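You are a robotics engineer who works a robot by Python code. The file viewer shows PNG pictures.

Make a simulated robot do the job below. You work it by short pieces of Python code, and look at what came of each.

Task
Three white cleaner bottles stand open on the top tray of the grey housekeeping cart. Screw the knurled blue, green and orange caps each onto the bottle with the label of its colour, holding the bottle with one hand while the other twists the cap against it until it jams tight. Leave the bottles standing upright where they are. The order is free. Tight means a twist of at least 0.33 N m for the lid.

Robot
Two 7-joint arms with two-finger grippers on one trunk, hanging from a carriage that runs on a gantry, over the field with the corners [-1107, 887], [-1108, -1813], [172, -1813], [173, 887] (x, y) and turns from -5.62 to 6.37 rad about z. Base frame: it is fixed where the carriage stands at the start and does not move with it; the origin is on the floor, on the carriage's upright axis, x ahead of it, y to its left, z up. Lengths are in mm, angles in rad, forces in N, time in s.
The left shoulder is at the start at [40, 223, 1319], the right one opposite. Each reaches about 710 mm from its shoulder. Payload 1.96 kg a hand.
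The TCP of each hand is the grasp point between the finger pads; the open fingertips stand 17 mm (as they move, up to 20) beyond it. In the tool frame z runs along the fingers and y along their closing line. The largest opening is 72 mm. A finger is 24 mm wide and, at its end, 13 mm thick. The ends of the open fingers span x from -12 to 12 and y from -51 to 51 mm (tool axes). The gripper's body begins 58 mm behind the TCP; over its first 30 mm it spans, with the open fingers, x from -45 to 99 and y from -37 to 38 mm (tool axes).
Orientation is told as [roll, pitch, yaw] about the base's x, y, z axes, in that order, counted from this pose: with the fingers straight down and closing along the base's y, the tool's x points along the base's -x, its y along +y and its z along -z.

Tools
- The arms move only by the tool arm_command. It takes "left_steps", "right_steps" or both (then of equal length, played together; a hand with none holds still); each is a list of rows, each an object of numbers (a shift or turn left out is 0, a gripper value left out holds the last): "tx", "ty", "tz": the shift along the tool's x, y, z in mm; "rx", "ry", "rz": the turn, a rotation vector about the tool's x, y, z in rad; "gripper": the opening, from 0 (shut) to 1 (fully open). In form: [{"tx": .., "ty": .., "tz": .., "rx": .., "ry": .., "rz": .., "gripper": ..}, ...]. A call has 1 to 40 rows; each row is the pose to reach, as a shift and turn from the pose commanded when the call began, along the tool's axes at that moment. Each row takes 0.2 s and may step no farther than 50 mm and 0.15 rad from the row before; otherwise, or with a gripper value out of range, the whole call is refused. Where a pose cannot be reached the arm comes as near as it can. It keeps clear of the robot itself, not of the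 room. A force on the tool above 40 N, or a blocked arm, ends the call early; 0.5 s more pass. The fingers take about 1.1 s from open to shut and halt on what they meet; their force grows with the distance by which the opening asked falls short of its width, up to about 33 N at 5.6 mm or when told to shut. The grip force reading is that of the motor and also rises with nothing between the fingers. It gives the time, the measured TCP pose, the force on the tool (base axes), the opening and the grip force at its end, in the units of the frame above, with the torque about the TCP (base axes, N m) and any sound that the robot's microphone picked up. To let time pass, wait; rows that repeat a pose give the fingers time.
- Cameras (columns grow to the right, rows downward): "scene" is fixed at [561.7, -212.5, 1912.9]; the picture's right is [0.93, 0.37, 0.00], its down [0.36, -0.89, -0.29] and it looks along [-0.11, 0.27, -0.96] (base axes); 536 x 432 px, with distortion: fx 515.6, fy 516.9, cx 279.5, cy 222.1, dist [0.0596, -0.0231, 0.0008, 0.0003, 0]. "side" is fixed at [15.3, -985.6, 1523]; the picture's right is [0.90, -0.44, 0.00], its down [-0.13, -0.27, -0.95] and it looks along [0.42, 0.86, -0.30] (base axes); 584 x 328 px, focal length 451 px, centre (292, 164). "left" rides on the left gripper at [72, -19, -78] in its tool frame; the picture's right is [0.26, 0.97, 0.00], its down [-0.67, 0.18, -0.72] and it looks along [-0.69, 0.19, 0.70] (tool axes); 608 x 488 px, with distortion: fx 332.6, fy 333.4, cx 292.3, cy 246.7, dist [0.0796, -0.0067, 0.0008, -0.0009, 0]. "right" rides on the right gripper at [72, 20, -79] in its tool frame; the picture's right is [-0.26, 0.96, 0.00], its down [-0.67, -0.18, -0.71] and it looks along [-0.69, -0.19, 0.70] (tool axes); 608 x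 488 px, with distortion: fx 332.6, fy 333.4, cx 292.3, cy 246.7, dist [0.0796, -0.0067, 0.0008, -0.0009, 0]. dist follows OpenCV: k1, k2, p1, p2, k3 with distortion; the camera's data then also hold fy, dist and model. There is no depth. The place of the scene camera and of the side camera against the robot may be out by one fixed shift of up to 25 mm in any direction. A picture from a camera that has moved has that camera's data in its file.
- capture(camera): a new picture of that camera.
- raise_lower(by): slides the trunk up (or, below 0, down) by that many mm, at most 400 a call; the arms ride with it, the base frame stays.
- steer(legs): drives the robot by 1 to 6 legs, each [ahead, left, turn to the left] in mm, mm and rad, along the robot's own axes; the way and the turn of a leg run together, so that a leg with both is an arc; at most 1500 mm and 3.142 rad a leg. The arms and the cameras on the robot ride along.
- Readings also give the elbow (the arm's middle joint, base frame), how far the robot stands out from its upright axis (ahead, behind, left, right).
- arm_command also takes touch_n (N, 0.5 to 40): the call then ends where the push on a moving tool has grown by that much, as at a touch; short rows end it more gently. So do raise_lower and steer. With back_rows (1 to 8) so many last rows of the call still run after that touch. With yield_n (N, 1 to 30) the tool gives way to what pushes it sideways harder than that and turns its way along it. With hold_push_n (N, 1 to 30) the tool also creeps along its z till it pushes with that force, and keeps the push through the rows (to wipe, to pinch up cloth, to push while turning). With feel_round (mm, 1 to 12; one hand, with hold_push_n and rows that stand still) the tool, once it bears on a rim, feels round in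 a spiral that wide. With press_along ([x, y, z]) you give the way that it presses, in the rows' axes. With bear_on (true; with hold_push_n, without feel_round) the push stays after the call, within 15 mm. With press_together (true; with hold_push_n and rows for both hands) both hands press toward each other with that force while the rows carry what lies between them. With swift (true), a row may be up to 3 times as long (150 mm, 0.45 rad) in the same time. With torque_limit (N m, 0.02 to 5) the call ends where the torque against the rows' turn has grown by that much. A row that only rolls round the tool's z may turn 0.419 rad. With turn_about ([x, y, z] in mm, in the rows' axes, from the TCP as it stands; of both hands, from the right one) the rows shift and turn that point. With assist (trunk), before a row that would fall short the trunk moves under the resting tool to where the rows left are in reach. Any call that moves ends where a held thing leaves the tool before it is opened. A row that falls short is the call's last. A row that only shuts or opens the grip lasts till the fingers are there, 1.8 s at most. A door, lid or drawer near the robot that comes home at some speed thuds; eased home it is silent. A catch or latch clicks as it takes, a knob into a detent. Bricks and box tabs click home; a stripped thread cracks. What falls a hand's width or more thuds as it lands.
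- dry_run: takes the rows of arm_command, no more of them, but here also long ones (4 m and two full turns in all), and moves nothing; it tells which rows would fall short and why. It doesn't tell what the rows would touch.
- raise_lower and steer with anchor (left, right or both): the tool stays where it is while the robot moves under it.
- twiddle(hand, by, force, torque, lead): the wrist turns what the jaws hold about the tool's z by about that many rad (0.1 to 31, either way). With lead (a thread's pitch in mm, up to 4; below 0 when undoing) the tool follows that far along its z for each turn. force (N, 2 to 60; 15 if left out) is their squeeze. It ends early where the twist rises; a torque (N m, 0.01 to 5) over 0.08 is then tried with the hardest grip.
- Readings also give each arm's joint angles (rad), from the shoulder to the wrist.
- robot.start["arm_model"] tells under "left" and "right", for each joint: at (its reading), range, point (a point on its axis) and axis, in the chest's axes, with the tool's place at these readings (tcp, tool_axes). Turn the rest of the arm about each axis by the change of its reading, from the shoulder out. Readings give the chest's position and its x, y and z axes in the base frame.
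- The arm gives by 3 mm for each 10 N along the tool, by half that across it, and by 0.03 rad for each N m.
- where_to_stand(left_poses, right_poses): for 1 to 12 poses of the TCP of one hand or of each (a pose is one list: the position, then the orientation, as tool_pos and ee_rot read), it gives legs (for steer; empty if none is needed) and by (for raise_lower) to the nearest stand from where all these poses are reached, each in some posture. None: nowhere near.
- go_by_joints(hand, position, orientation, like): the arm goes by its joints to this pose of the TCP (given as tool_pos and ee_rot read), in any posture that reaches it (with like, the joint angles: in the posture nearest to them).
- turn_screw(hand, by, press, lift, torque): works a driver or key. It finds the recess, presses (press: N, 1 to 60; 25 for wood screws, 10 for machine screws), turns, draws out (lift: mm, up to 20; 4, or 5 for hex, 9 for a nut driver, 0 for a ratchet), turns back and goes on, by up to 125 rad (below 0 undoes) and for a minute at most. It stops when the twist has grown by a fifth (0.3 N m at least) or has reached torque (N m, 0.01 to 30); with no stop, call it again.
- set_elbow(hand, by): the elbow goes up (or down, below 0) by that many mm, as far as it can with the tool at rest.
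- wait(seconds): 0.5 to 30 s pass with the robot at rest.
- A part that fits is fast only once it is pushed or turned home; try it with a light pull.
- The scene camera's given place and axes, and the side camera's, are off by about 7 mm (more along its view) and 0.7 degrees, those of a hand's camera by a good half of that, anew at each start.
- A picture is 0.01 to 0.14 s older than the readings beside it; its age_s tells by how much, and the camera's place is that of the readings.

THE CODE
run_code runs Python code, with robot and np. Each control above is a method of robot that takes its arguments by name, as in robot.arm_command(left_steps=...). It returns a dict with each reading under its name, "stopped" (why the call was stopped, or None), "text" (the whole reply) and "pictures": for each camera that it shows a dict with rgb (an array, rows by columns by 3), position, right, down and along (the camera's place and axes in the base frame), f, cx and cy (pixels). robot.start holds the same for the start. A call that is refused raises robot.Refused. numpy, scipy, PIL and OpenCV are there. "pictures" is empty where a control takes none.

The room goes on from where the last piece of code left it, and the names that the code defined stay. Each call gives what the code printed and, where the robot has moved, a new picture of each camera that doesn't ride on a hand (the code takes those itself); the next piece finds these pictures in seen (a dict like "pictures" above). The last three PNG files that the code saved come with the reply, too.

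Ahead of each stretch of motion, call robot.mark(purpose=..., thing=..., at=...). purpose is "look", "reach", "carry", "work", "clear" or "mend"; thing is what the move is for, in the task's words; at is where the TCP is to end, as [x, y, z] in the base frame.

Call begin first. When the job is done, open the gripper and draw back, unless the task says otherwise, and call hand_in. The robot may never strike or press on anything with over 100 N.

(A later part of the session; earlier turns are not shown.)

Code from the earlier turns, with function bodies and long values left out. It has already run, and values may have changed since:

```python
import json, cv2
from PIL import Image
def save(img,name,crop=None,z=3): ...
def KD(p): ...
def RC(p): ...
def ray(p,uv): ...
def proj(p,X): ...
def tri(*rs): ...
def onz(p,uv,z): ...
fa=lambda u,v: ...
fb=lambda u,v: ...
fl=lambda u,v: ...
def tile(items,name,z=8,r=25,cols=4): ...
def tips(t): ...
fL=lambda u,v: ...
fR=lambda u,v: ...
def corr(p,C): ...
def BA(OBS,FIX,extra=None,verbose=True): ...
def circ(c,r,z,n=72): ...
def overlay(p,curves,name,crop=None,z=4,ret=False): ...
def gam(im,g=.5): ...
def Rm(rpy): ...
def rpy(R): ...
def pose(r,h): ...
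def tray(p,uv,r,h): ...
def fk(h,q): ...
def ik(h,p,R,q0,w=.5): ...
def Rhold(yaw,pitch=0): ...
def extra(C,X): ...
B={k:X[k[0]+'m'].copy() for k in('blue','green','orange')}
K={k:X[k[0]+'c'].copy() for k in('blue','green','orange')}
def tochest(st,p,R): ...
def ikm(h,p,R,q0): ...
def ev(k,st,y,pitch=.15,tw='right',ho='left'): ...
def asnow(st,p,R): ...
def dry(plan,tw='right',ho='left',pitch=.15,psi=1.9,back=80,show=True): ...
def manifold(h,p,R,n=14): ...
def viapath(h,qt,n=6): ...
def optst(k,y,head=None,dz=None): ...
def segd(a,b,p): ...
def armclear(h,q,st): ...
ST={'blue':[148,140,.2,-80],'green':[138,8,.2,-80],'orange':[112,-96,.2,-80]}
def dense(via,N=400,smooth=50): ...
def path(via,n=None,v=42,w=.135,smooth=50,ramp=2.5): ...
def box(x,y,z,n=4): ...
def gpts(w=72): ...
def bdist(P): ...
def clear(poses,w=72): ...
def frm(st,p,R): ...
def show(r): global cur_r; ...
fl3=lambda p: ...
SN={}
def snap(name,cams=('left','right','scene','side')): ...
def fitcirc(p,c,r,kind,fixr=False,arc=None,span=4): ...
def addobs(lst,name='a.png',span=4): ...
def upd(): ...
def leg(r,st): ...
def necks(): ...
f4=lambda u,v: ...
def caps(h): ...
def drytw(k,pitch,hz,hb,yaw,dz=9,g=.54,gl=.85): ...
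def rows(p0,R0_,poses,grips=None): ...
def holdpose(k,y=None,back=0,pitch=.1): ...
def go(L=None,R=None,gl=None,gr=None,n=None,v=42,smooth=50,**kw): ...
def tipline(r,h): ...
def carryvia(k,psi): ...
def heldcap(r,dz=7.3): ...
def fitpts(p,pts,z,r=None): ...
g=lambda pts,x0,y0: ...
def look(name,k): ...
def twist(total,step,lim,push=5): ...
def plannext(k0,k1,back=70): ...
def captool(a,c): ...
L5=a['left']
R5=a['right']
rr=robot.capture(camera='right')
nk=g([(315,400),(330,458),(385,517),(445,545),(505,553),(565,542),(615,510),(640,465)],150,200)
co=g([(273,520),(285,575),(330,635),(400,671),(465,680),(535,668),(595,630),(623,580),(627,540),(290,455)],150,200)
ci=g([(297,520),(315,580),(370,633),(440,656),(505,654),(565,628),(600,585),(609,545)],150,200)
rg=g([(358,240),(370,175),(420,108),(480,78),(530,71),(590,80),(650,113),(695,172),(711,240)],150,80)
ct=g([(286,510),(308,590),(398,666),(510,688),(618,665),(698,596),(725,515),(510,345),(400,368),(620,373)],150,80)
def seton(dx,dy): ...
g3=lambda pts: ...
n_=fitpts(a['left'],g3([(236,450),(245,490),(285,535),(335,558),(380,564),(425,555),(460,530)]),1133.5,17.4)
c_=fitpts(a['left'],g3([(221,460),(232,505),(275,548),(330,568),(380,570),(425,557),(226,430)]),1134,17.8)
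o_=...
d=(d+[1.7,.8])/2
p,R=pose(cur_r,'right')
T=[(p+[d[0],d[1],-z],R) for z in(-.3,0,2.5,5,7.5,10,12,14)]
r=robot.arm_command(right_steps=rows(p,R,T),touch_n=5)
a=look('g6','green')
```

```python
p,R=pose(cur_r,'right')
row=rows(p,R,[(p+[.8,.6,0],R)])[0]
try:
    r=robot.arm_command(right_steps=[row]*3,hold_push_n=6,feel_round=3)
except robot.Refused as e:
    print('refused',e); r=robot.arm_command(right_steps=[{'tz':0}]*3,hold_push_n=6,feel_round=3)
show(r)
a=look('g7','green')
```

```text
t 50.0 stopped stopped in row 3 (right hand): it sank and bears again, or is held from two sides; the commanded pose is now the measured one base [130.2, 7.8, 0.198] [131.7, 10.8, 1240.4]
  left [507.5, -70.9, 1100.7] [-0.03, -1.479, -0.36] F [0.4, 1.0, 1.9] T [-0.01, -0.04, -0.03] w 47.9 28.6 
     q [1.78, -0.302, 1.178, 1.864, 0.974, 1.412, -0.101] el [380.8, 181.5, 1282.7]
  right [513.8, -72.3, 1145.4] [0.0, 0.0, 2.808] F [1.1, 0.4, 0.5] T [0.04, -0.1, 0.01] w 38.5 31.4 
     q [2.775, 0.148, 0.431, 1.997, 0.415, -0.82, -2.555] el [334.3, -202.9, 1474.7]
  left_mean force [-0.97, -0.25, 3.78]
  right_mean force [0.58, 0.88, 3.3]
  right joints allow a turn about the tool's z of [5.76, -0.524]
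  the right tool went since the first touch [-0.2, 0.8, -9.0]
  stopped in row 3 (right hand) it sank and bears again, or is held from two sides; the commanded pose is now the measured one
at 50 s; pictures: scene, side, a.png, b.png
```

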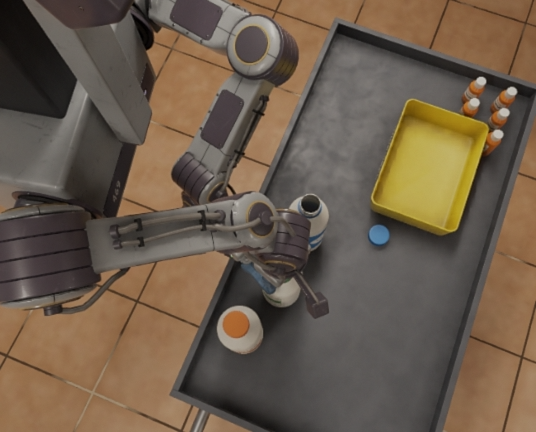

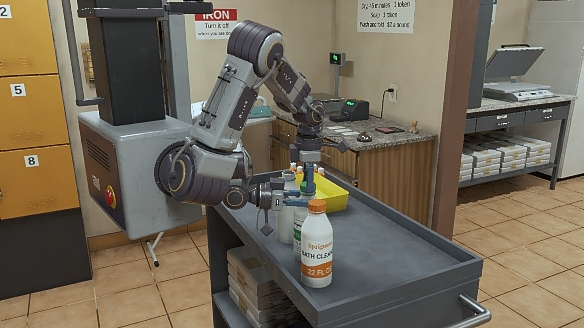

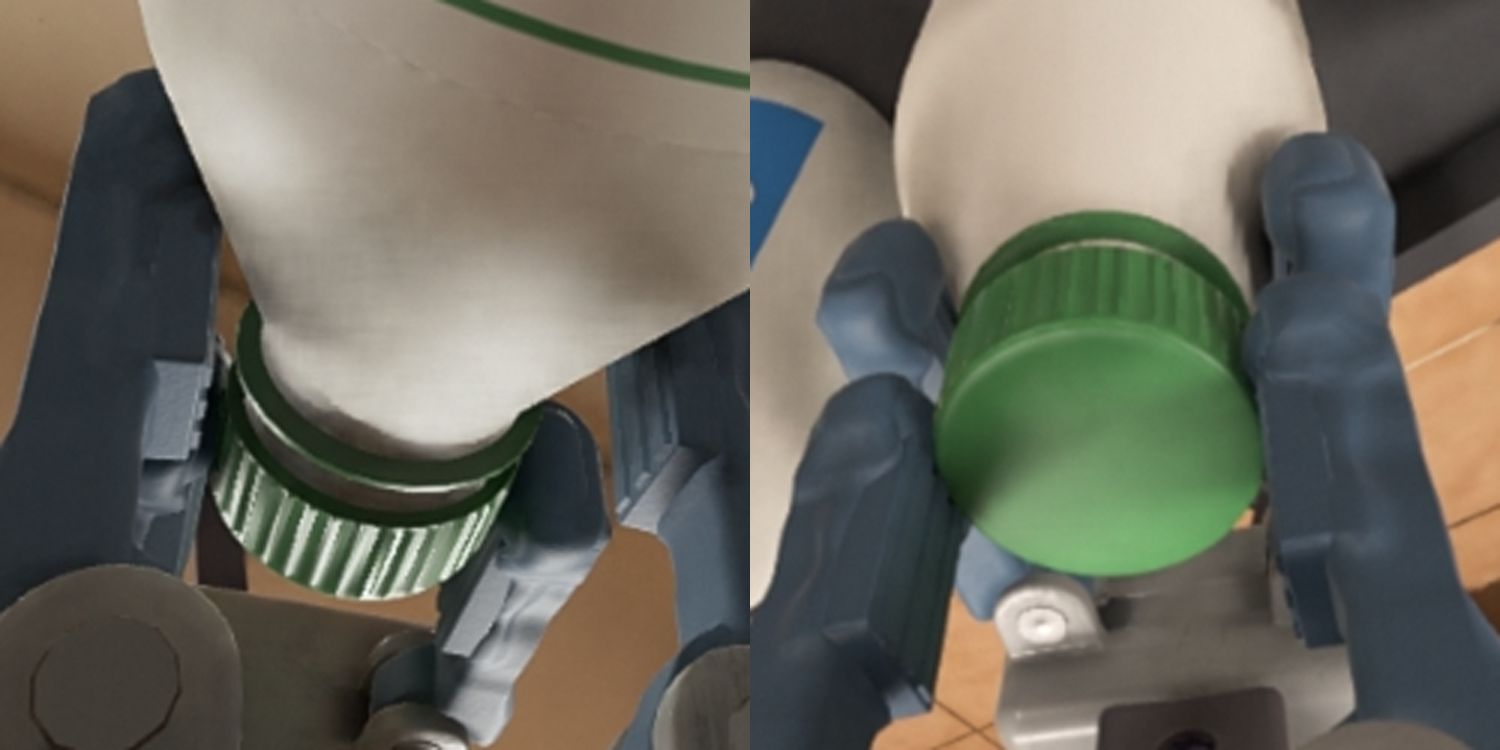

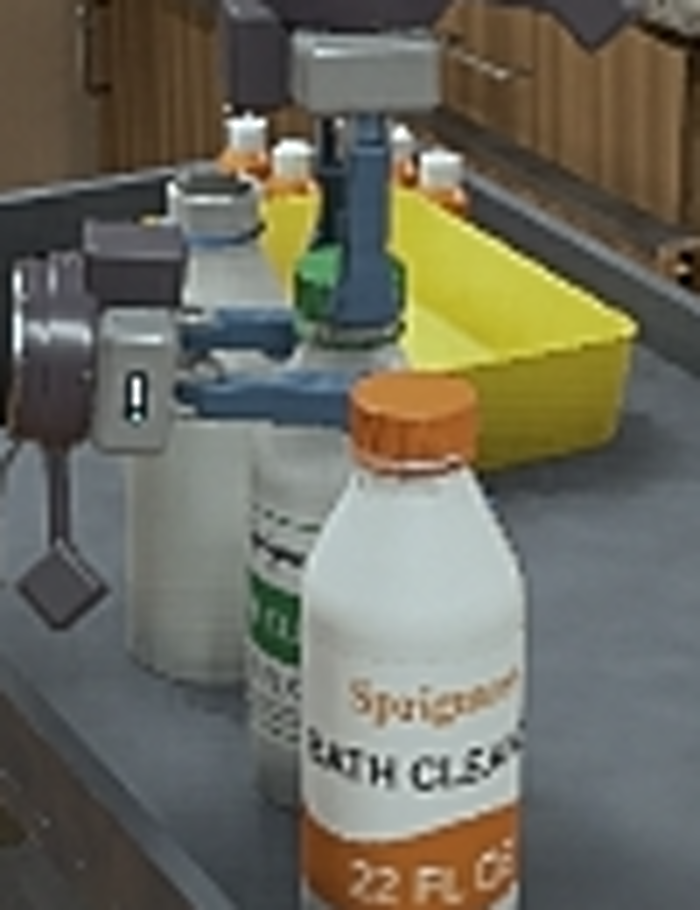

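```python
robot.mark(purpose='work',thing='green cap',at=fl3(B['green']+[0,0,8]))
def twist2(lim=.45):
    steps=np.r_[.15,[.29]*13,.2,.13,.08,[.04]*23]; A=np.cumsum(steps);print(len(A),A[16],A[-1])
    r=robot.arm_command(right_steps=[{'rz':float(x)} for x in A],hold_push_n=5,torque_limit=lim);show(r);return r
r=twist2()
a=look('g8','green')
```

```text
40 4.33 5.250000000000001
t 56.8 stopped stopped in row 24 (right hand): the torque grew by the amount asked; the commanded pose is now the measured one base [130.2, 7.8, 0.198] [131.7, 10.8, 1240.4]
  left [508.1, -70.5, 1102.3] [-0.039, -1.485, -0.362] F [2.1, 1.1, 2.7] T [-0.02, -0.02, -0.05] w 46.0 28.9 
     q [1.813, -0.311, 1.159, 1.871, 0.953, 1.401, -0.086] el [378.7, 182.0, 1285.7]
  right [513.7, -72.4, 1143.2] [0.005, 0.005, -1.76] F [0.5, 0.2, -1.1] T [0.02, -0.06, 0.04] w 38.5 31.7 
     q [2.491, 0.44, 0.916, 1.944, 1.087, -0.682, 1.784] el [394.0, -254.7, 1424.2]
  right joints allow a turn about the tool's z of [1.222, -5.236]
  stopped in row 24 (right hand) the torque grew by the amount asked; the commanded pose is now the measured one
at 57 s; pictures: scene, side, a.png, b.png
```

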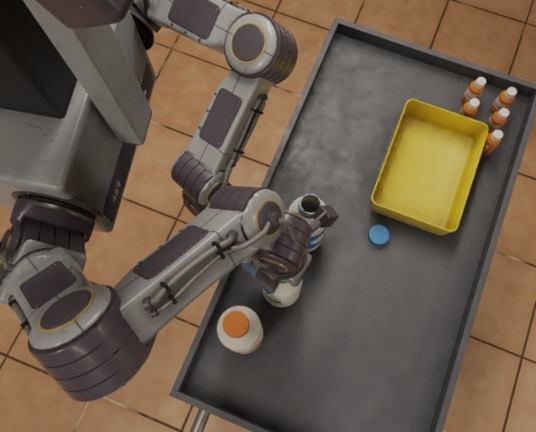

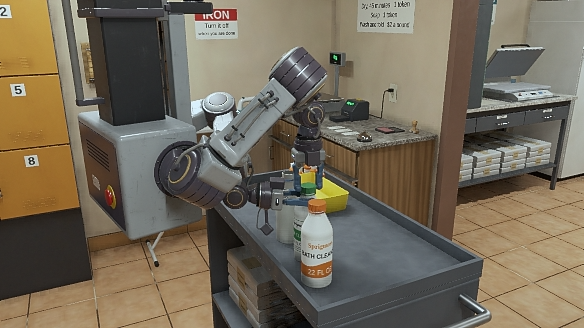

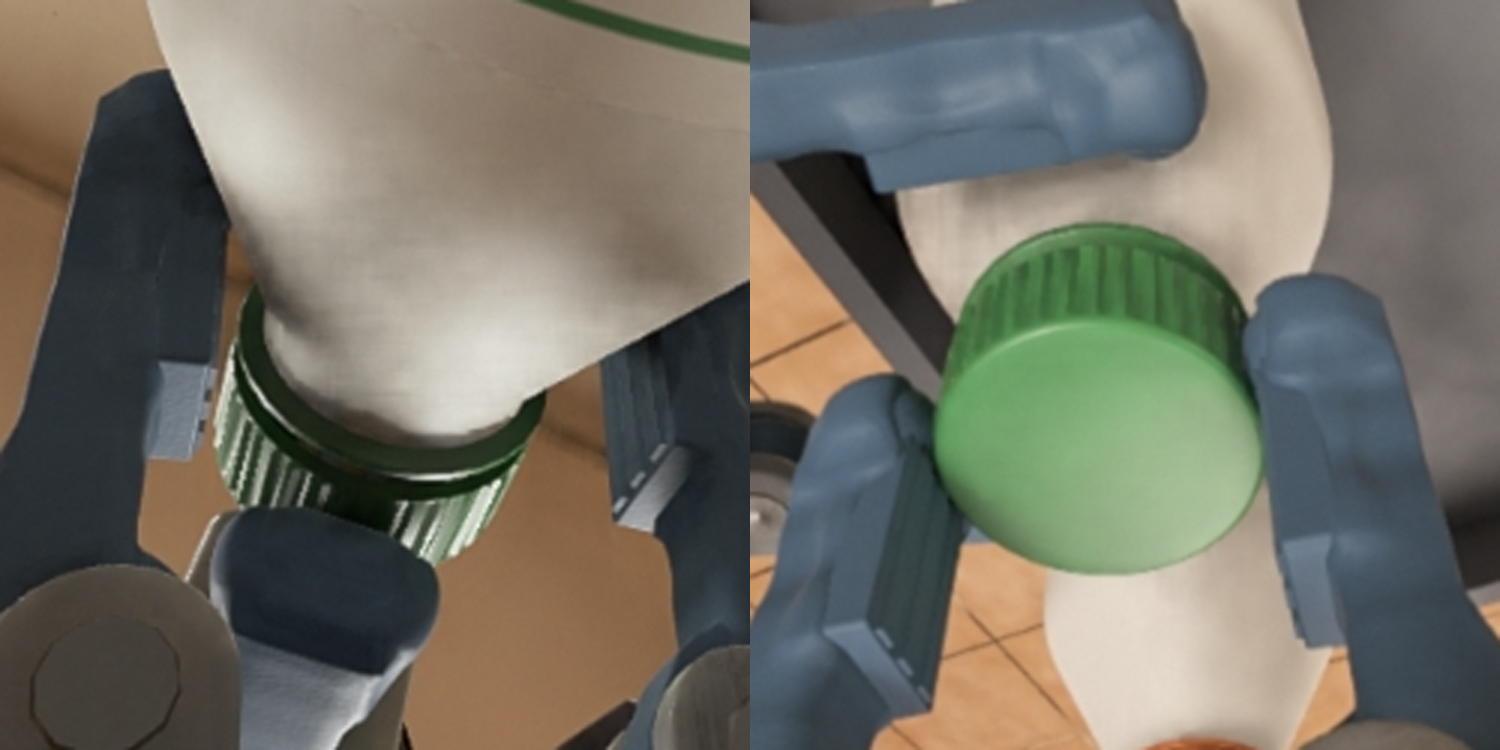

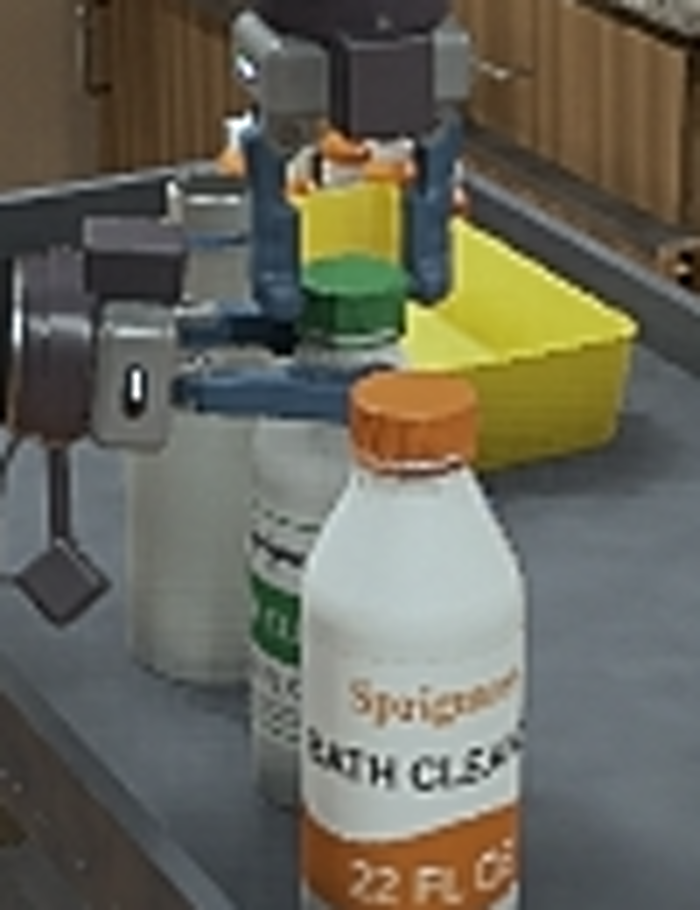

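```python
r=robot.arm_command(right_steps=[{'rz':x} for x in(.025,.05,.065)]);show(r)
a=look('g9','green')
Lv,Rv=plannext('green','blue',80)
```

```text
t 58.2 stopped None base [130.2, 7.8, 0.198] [131.9, 10.6, 1240.6]
  left [508.0, -69.6, 1105.6] [-0.029, -1.487, -0.38] F [2.1, -1.3, 5.8] T [0.03, -0.11, -0.37] w 45.3 28.5 
     q [1.847, -0.318, 1.136, 1.881, 0.929, 1.388, -0.068] el [378.3, 179.7, 1294.3]
  right [513.2, -72.8, 1144.0] [0.005, 0.005, -1.819] F [-0.9, 0.6, -1.7] T [-0.17, -0.08, 0.42] w 38.9 31.8 
     q [2.484, 0.44, 0.922, 1.941, 1.094, -0.679, 1.843] el [394.1, -256.4, 1425.8]
  right joints allow a turn about the tool's z of [1.222, -5.236]
L [ 422.  -51. 1105.] ({'blue': 31.9, 'green': 29.6, 'orange': 48.4}, 1012) drive ({'blue': 20.1, 'green': 46.5, 'orange': 63.8}, 1012)
R 19 ({'blue': 84.3, 'green': 37.6, 'orange': 79.3}, 1171) ({'blue': 85.8, 'green': 110.3, 'orange': 150.1}, 1176)
[[ 0.  0.  6.]
 [ 0.  0. 23.]
 [ 1.  0. 47.]
 [ 7.  2. 55.]
 [15.  5. 55.]
 [24.  7. 54.]]
down 12 ({'blue': 26.6, 'green': 75.4, 'orange': 178.1}, 939)
every row is in reach
at 58 s; pictures: scene, side, a.png, b.png
```

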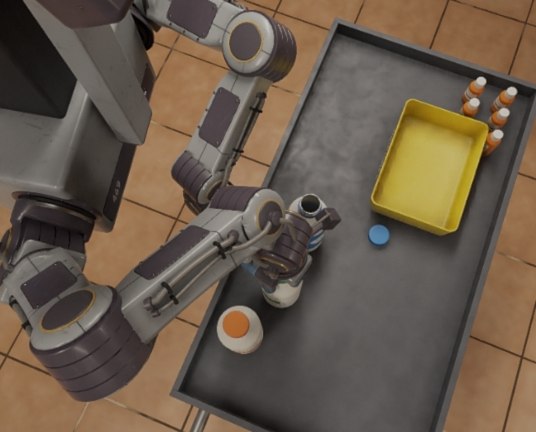

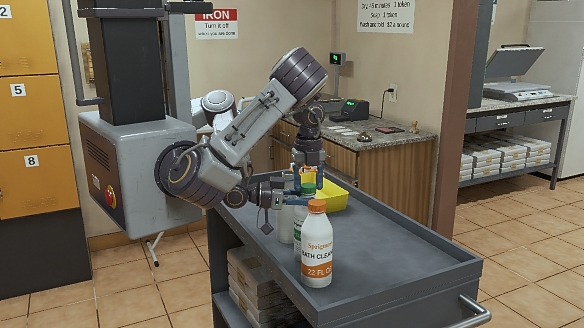

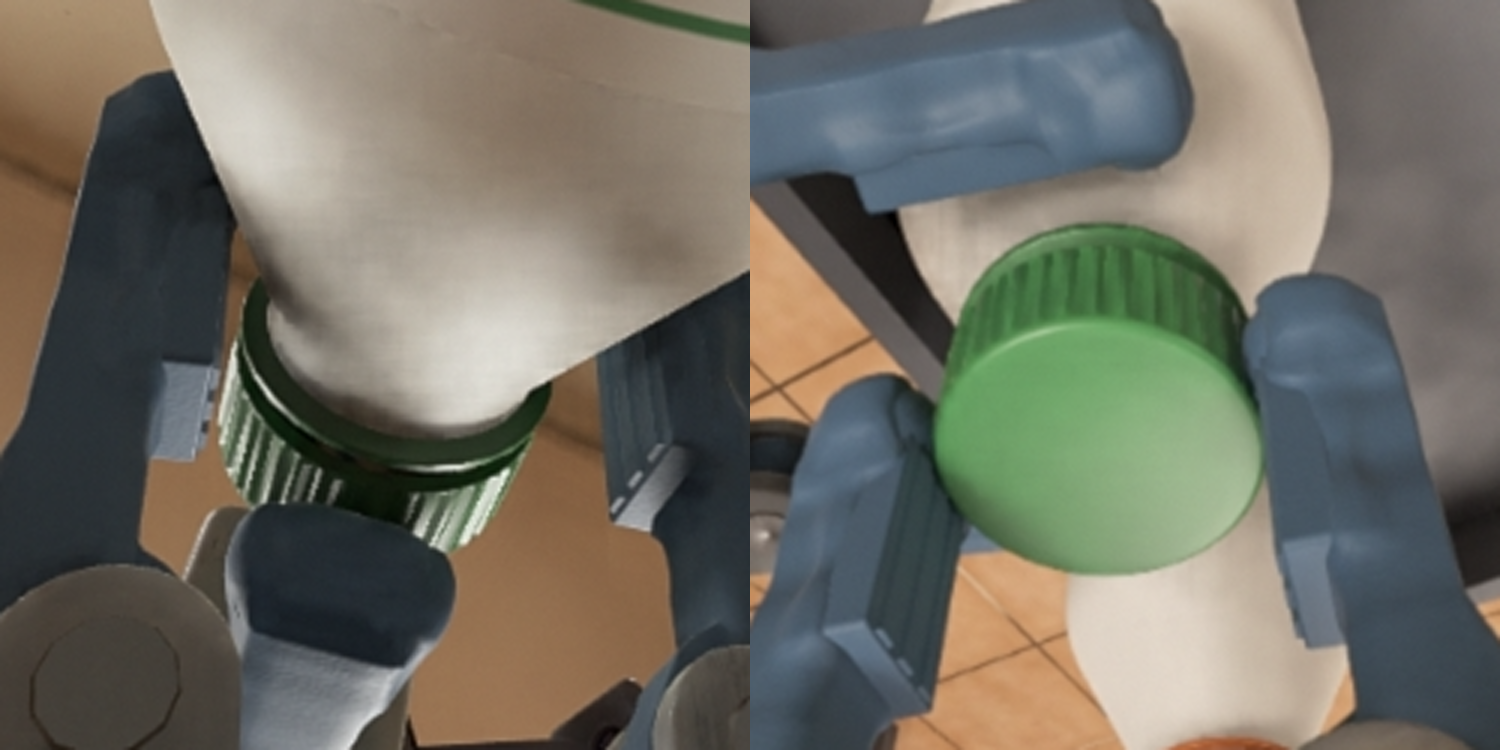

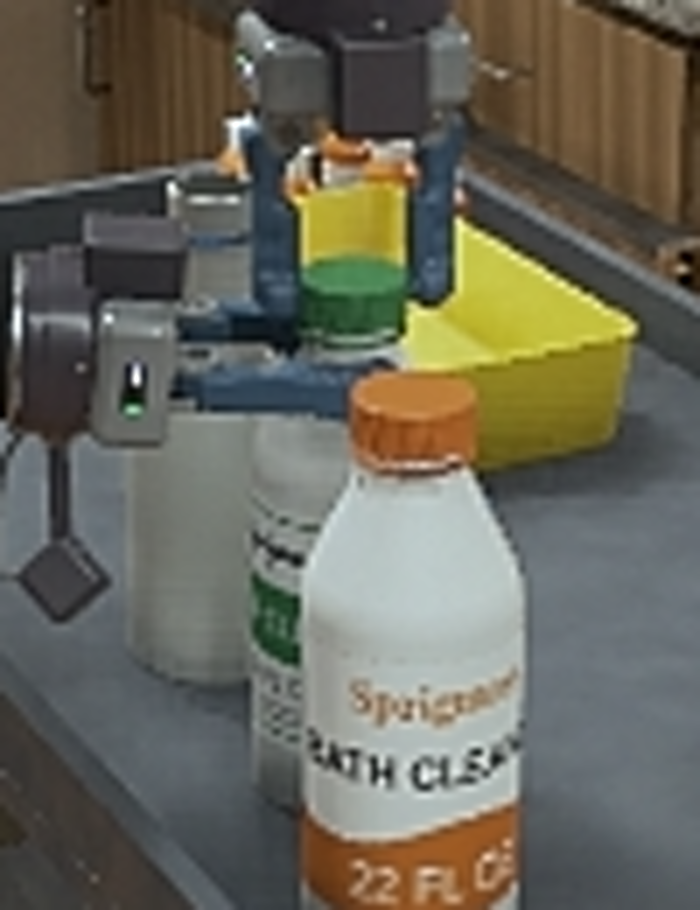

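```python
r=robot.arm_command(right_steps=[{'rz':x} for x in(.02,.04)]);show(r)
a=look('g10','green')
ims=[np.hstack([cv2.resize(SN[n][c]['rgb'][y0:y0+110,x0:x0+160],None,fx=3,fy=3,interpolation=cv2.INTER_CUBIC) for n in('g8','g9','g10')]) for c,x0,y0 in(('right',200,115),('left',270,30),('left',200,250))]
Image.fromarray(np.vstack(ims)).save('c.png')
```

```text
t 59.1 stopped None base [130.1, 7.8, 0.198] [131.8, 10.7, 1240.6]
  left [507.7, -69.5, 1105.9] [-0.032, -1.489, -0.378] F [2.4, 1.7, 8.1] T [-0.02, -0.04, -0.45] w 44.9 31.1 
     q [1.843, -0.318, 1.138, 1.88, 0.93, 1.391, -0.07] el [378.3, 179.7, 1294.3]
  right [513.1, -72.8, 1144.0] [0.005, 0.003, -1.851] F [-1.9, -0.1, -0.7] T [0.01, 0.03, 0.52] w 38.9 32.6 
     q [2.482, 0.44, 0.923, 1.941, 1.098, -0.677, 1.873] el [394.1, -256.4, 1425.8]
  right joints allow a turn about the tool's z of [1.222, -5.236]
at 59 s; pictures: scene, side, a.png, b.png, c.png
```

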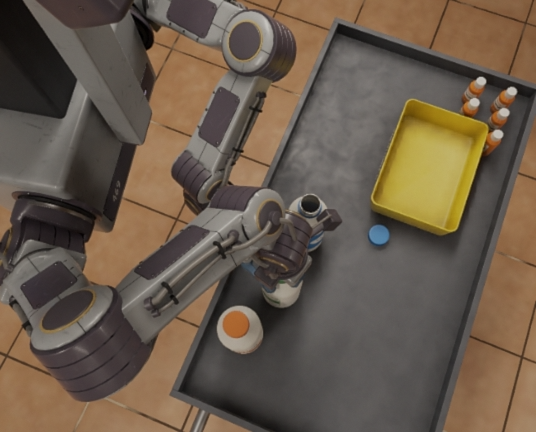

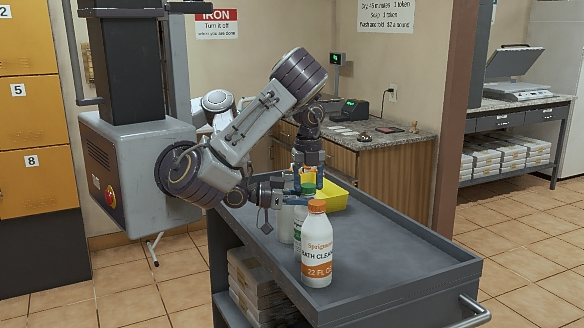

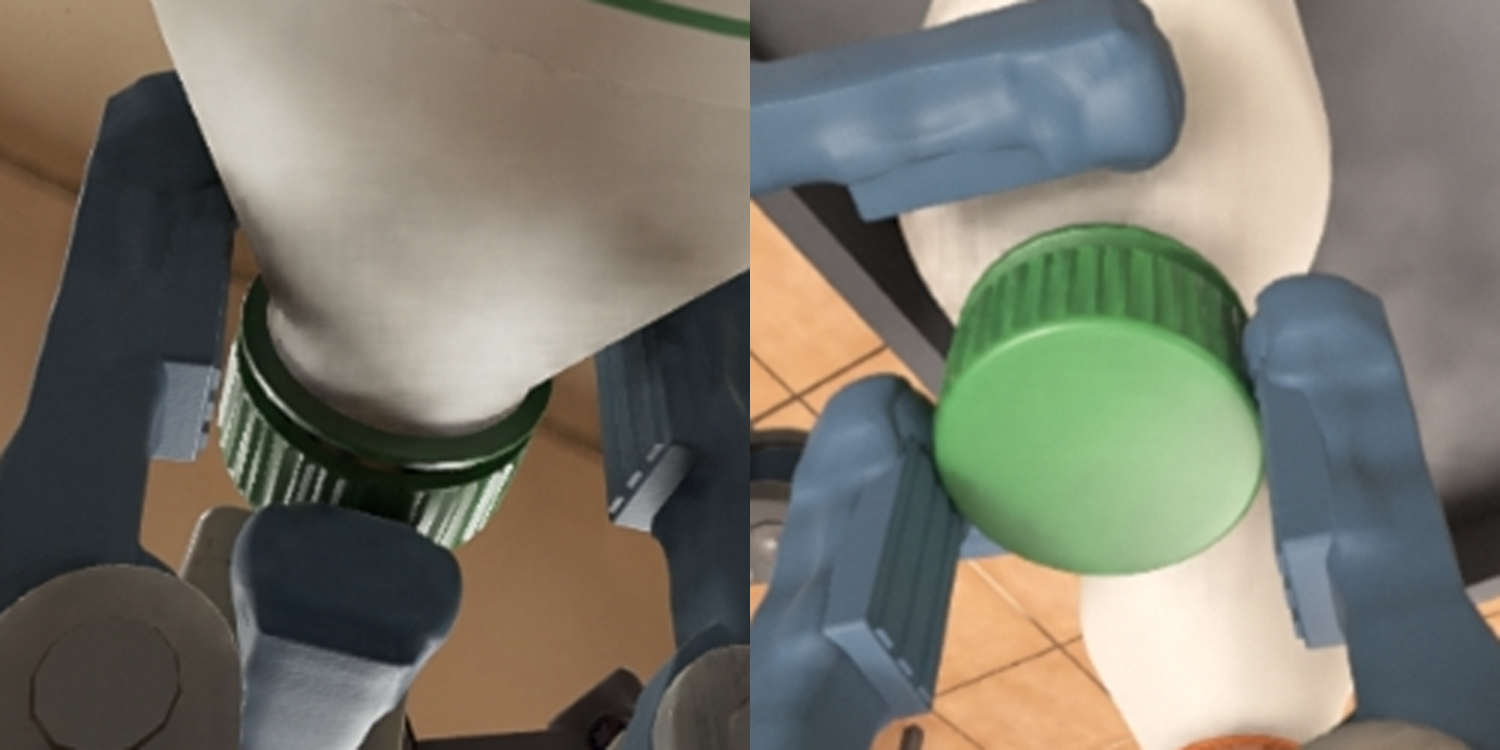

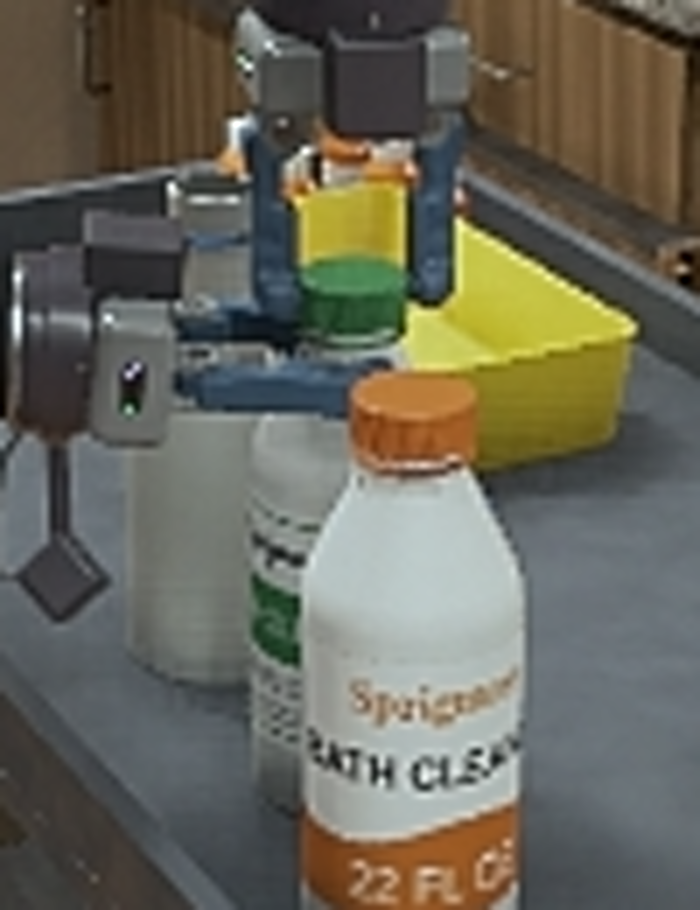

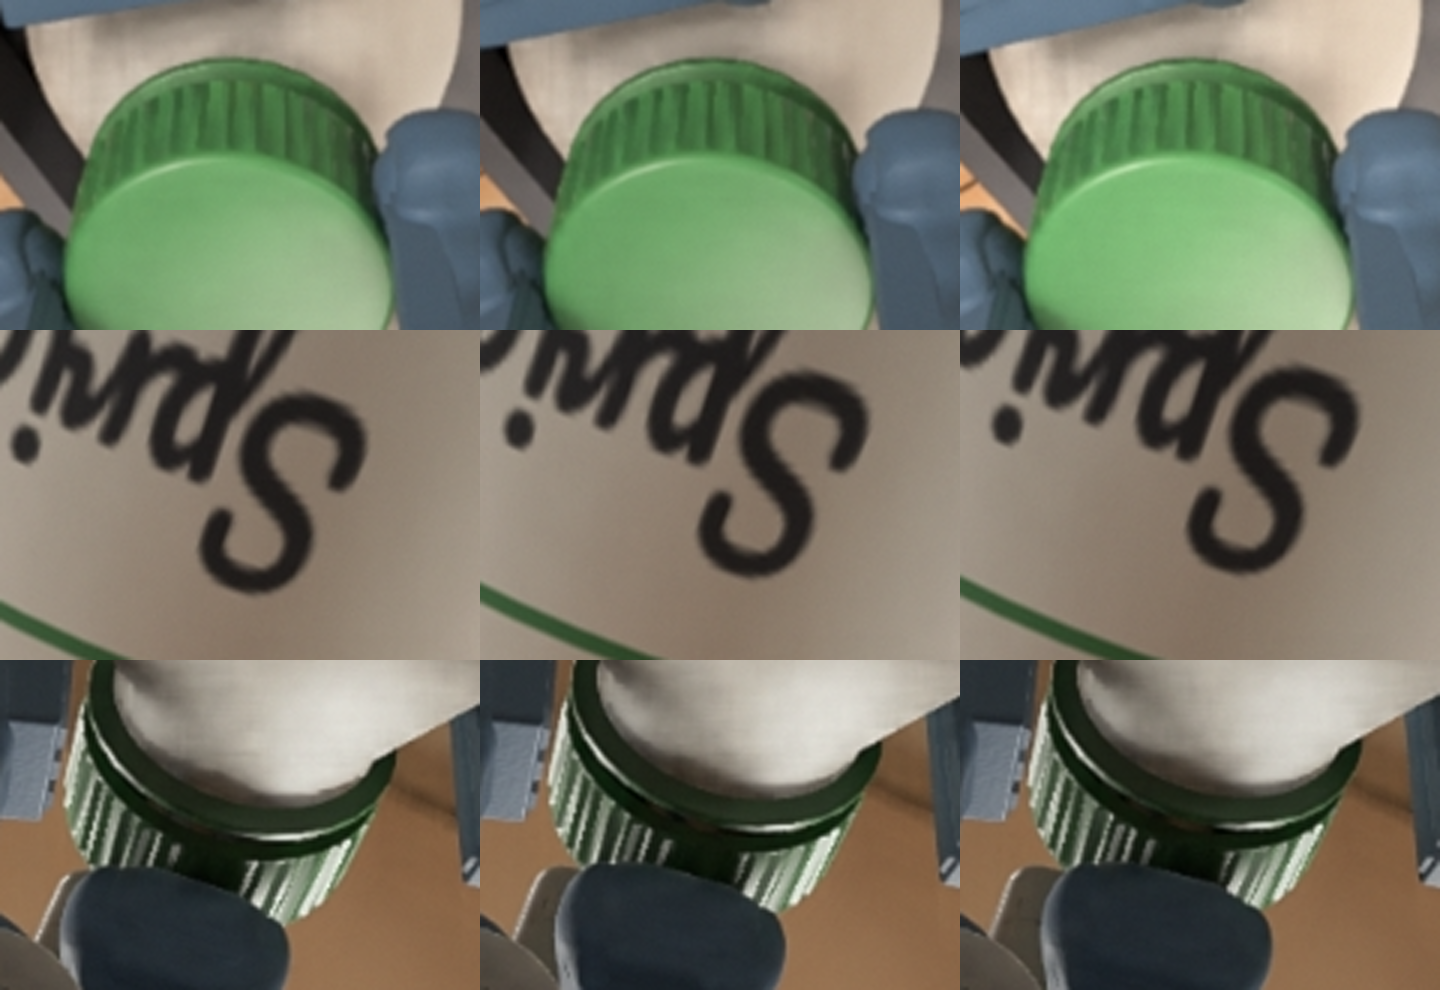

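```python
ST['blue']=[148,138,.198,-78]
robot.mark(purpose='clear',thing='green cap and its bottle',at=fl3(Rv[-1][0]))
r=robot.arm_command(left_steps=[{'gripper':0},{'gripper':1}],right_steps=[{'gripper':.8},{'gripper':.8}]);show(r)
Lv,Rv=plannext('green','blue',80);Rv[-1]=(Rv[-1][0],Rm([0,0,.45]))
if r['left_gripper_width']>68 and r['right_gripper_width']>52:
    r=go(L=Lv,R=Rv,smooth=30)
    if r['stopped'] is None:
        robot.mark(purpose='reach',thing='blue cap and the bottle with the blue label',at=fl3(K['blue']+[0,0,7]))
        r=robot.steer(legs=[leg(r,ST['blue'])]);show(r)
a=snap('b1');overlay(a['left'],necks(),'a.png',None,2);overlay(a['right'],caps(15),'b.png',None,2)
for n in('g1','b1','s2'):print(captool(SN[n],K['blue']))
print(captool(SN['g1'],K['green']))
```

```text
t 60.7 stopped None base [130.2, 7.8, 0.198] [131.5, 10.7, 1240.5]
  left [508.1, -70.9, 1102.3] [-0.038, -1.487, -0.362] F [0.6, 0.0, -1.0] T [-0.01, -0.01, 0.0] w 71.9 0.0 
     q [1.815, -0.314, 1.152, 1.868, 0.948, 1.405, -0.082] el [377.8, 178.4, 1287.5]
  right [513.1, -72.8, 1144.1] [0.005, 0.002, -1.861] F [0.4, -0.5, -0.4] T [0.0, 0.01, 0.0] w 57.1 0.1 
     q [2.482, 0.44, 0.923, 1.939, 1.1, -0.677, 1.881] el [394.1, -256.4, 1425.8]
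  left_mean force [-0.08, 0.68, 5.14]
  right_mean force [-0.46, -0.22, -0.06]
  left joints allow a turn about the tool's z of [3.142, -6.283]
  right joints allow a turn about the tool's z of [1.222, -5.236]
L [ 420.  -51. 1105.] ({'blue': 32.5, 'green': 28.9, 'orange': 47.2}, 1012) drive ({'blue': 21.0, 'green': 48.0, 'orange': 65.1}, 1012)
R 19 ({'blue': 84.0, 'green': 38.2, 'orange': 80.2}, 1172) ({'blue': 84.3, 'green': 108.5, 'orange': 149.4}, 1176)
[[-0.  0.  6.]
 [ 0.  0. 23.]
 [ 1.  0. 47.]
 [ 7.  2. 55.]
 [15.  5. 54.]
 [23.  8. 54.]]
down 12 ({'blue': 26.6, 'green': 75.4, 'orange': 178.1}, 939)
every row is in reach
t 65.3 stopped None base [130.2, 7.8, 0.198] [131.5, 10.7, 1240.6]
  left [419.9, -49.7, 1104.0] [-0.021, -1.473, -0.395] F [-0.9, -0.9, -0.2] T [-0.03, -0.01, 0.0] w 71.9 0.1 
     q [1.253, -0.089, 1.468, 2.199, 1.08, 1.813, -0.593] el [374.9, 234.2, 1158.1]
  right [632.2, -33.0, 1192.4] [0.005, 0.003, 0.452] F [-0.6, 0.6, 0.7] T [-0.01, -0.01, -0.03] w 57.1 0.1 
     q [2.456, -0.073, 0.304, 1.203, 0.415, -1.239, -0.367] el [391.1, -139.9, 1423.6]
  left joints allow a turn about the tool's z of [2.443, -4.014]
  right joints allow a turn about the tool's z of [4.189, -4.014]
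t 66.8 stopped None base [149.5, 137.0, 0.192] [150.1, 140.9, 1241.5]
  left [438.1, 79.8, 1103.3] [-0.017, -1.475, -0.401] F [-0.2, 0.3, -0.4] T [0.01, 0.02, 0.0] w 71.9 0.0 
     q [1.253, -0.089, 1.468, 2.199, 1.082, 1.813, -0.592] el [393.9, 365.6, 1154.4]
  right [650.4, 95.8, 1194.0] [0.004, 0.004, 0.449] F [0.5, -0.1, 0.4] T [0.0, -0.02, 0.0] w 57.1 0.0 
     q [2.456, -0.073, 0.302, 1.203, 0.415, -1.239, -0.367] el [409.1, -6.9, 1423.5]
(array([651.05,  97.75, 951.01]), np.float64(19.6), array([-46.36, 146.48, 244.27]), array([467.6,  35. ]))
(array([653.42,  96.45, 951.01]), np.float64(19.4), array([ -3.97,  -1.7 , 242.97]), array([285.1,  30.4]))
(array([650.96,  96.57, 951.01]), np.float64(19.2), array([-272.66, -121.75,  242.13]), array([255.3, 263. ]))
(array([651.65, -52.33, 951.07]), np.float64(19.8), array([ -3.02,   2.79, 243.65]), array([288.7,  31.6]))
at 67 s; pictures: scene, side, a.png, b.png
```

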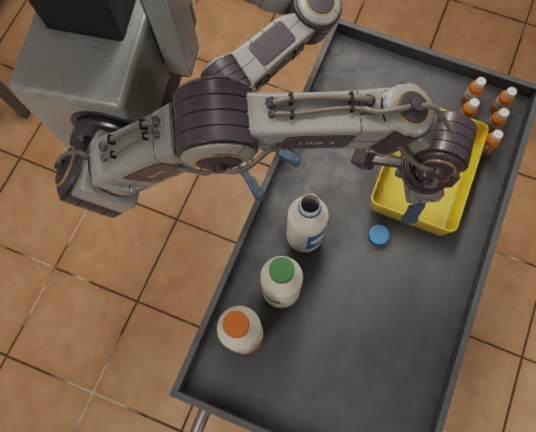

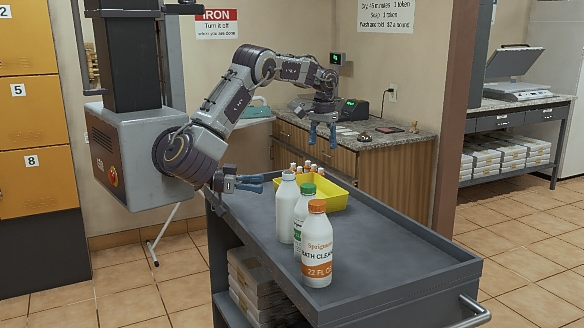

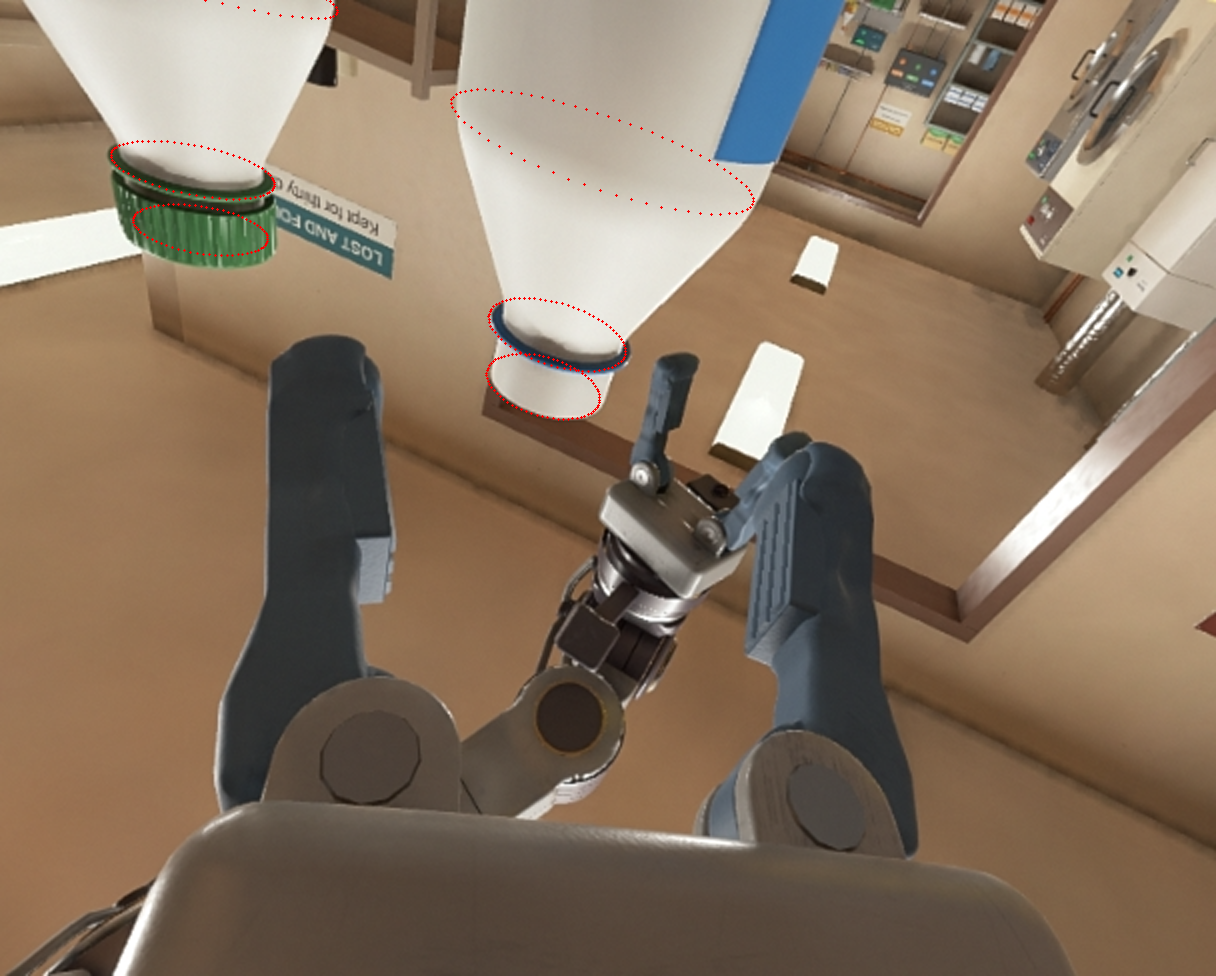

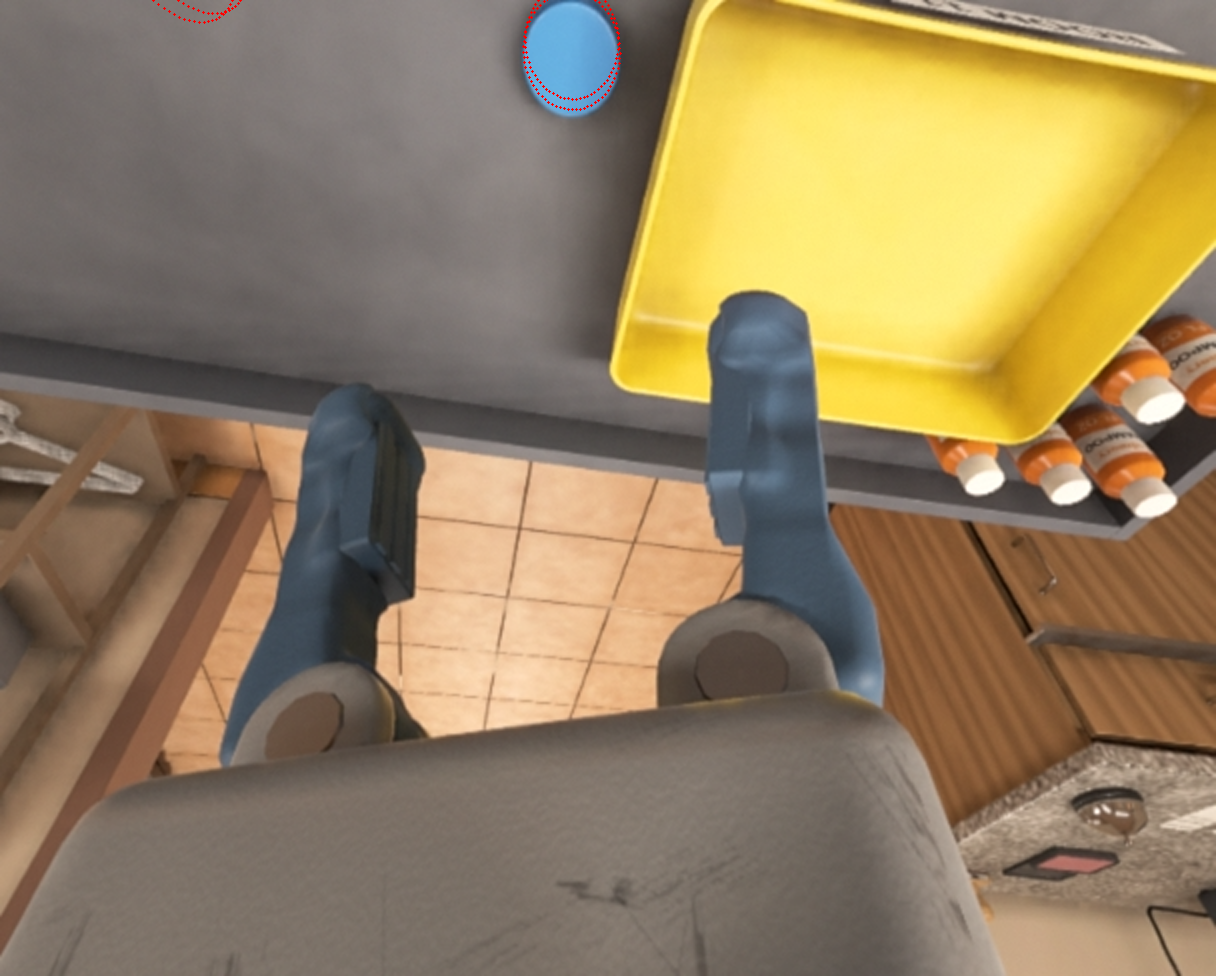

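```python
k='blue';K[k][:2]=[652.8,95.5];B[k][:2]+=[.5,.6];HZ=-38
st=list(cur_r['chest position'][:2])+[.195,-78]
q,e=ik('right',*tochest(st,K[k]+[0,0,7],Rm([0,0,1.57])),np.array([2.0,-.15,0,1.15,0,-.8,-1.2]));cl=armclear('right',q,st);print(cl)
Rv=[(np.r_[K[k][:2],1030],Rm([0,0,1.5])),(np.r_[K[k][:2],958.3],Rm([0,0,1.57]))];Lv=[holdpose(k,back=45),holdpose(k)]
print(clear(path([pose(cur_r,'right')]+Rv,smooth=25),58),clear(path([pose(cur_r,'left')]+Lv,12)))
if min(min(v) for v in cl[0].values())>88:
    r=go(L=Lv,R=Rv,smooth=25)
    a=snap('b2');overlay(a['left'],necks(),'a.png',(100,50,500,400),3);overlay(a['right'],caps(15),'b.png',(150,110,450,330),4)
    print(holdpose(k)[0],captool(a,K[k]))
```

```text
({'blue': [193, 103, 112], 'green': [208, 170, 186], 'orange': [249, 261, 290]}, array([ 465.,   23., 1318.]))
({'blue': 46.3, 'green': 84.0, 'orange': 180.3}, 939) ({'blue': 4.2, 'green': 30.8, 'orange': 134.3}, 1003)
t 69.8 stopped None base [146.7, 139.5, 0.195] [150.1, 141.3, 1241.5]
  left [512.3, 47.9, 1096.7] [-0.02, -1.474, -0.399] F [-1.2, 0.4, 0.9] T [-0.01, -0.01, 0.02] w 71.9 0.0 
     q [1.738, -0.323, 1.201, 1.866, 0.984, 1.438, -0.134] el [400.4, 313.9, 1271.3]
  right [653.7, 94.1, 955.5] [0.004, 0.001, 1.572] F [-0.4, 0.5, -0.1] T [0.0, -0.01, -0.01] w 57.1 0.0 
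     q [1.977, -0.171, 0.049, 1.251, -0.028, -0.724, -1.182] el [465.6, 23.3, 1317.2]
  left joints allow a turn about the tool's z of [3.142, -6.283]
  right joints allow a turn about the tool's z of [5.236, -2.269]
[ 510.631   47.47  1095.897] (array([651.94,  94.42, 951.01]), np.float64(19.4), array([-0.33,  1.74,  4.5 ]), array([280.1, 216.7]))
at 70 s; pictures: scene, side, a.png, b.png
```

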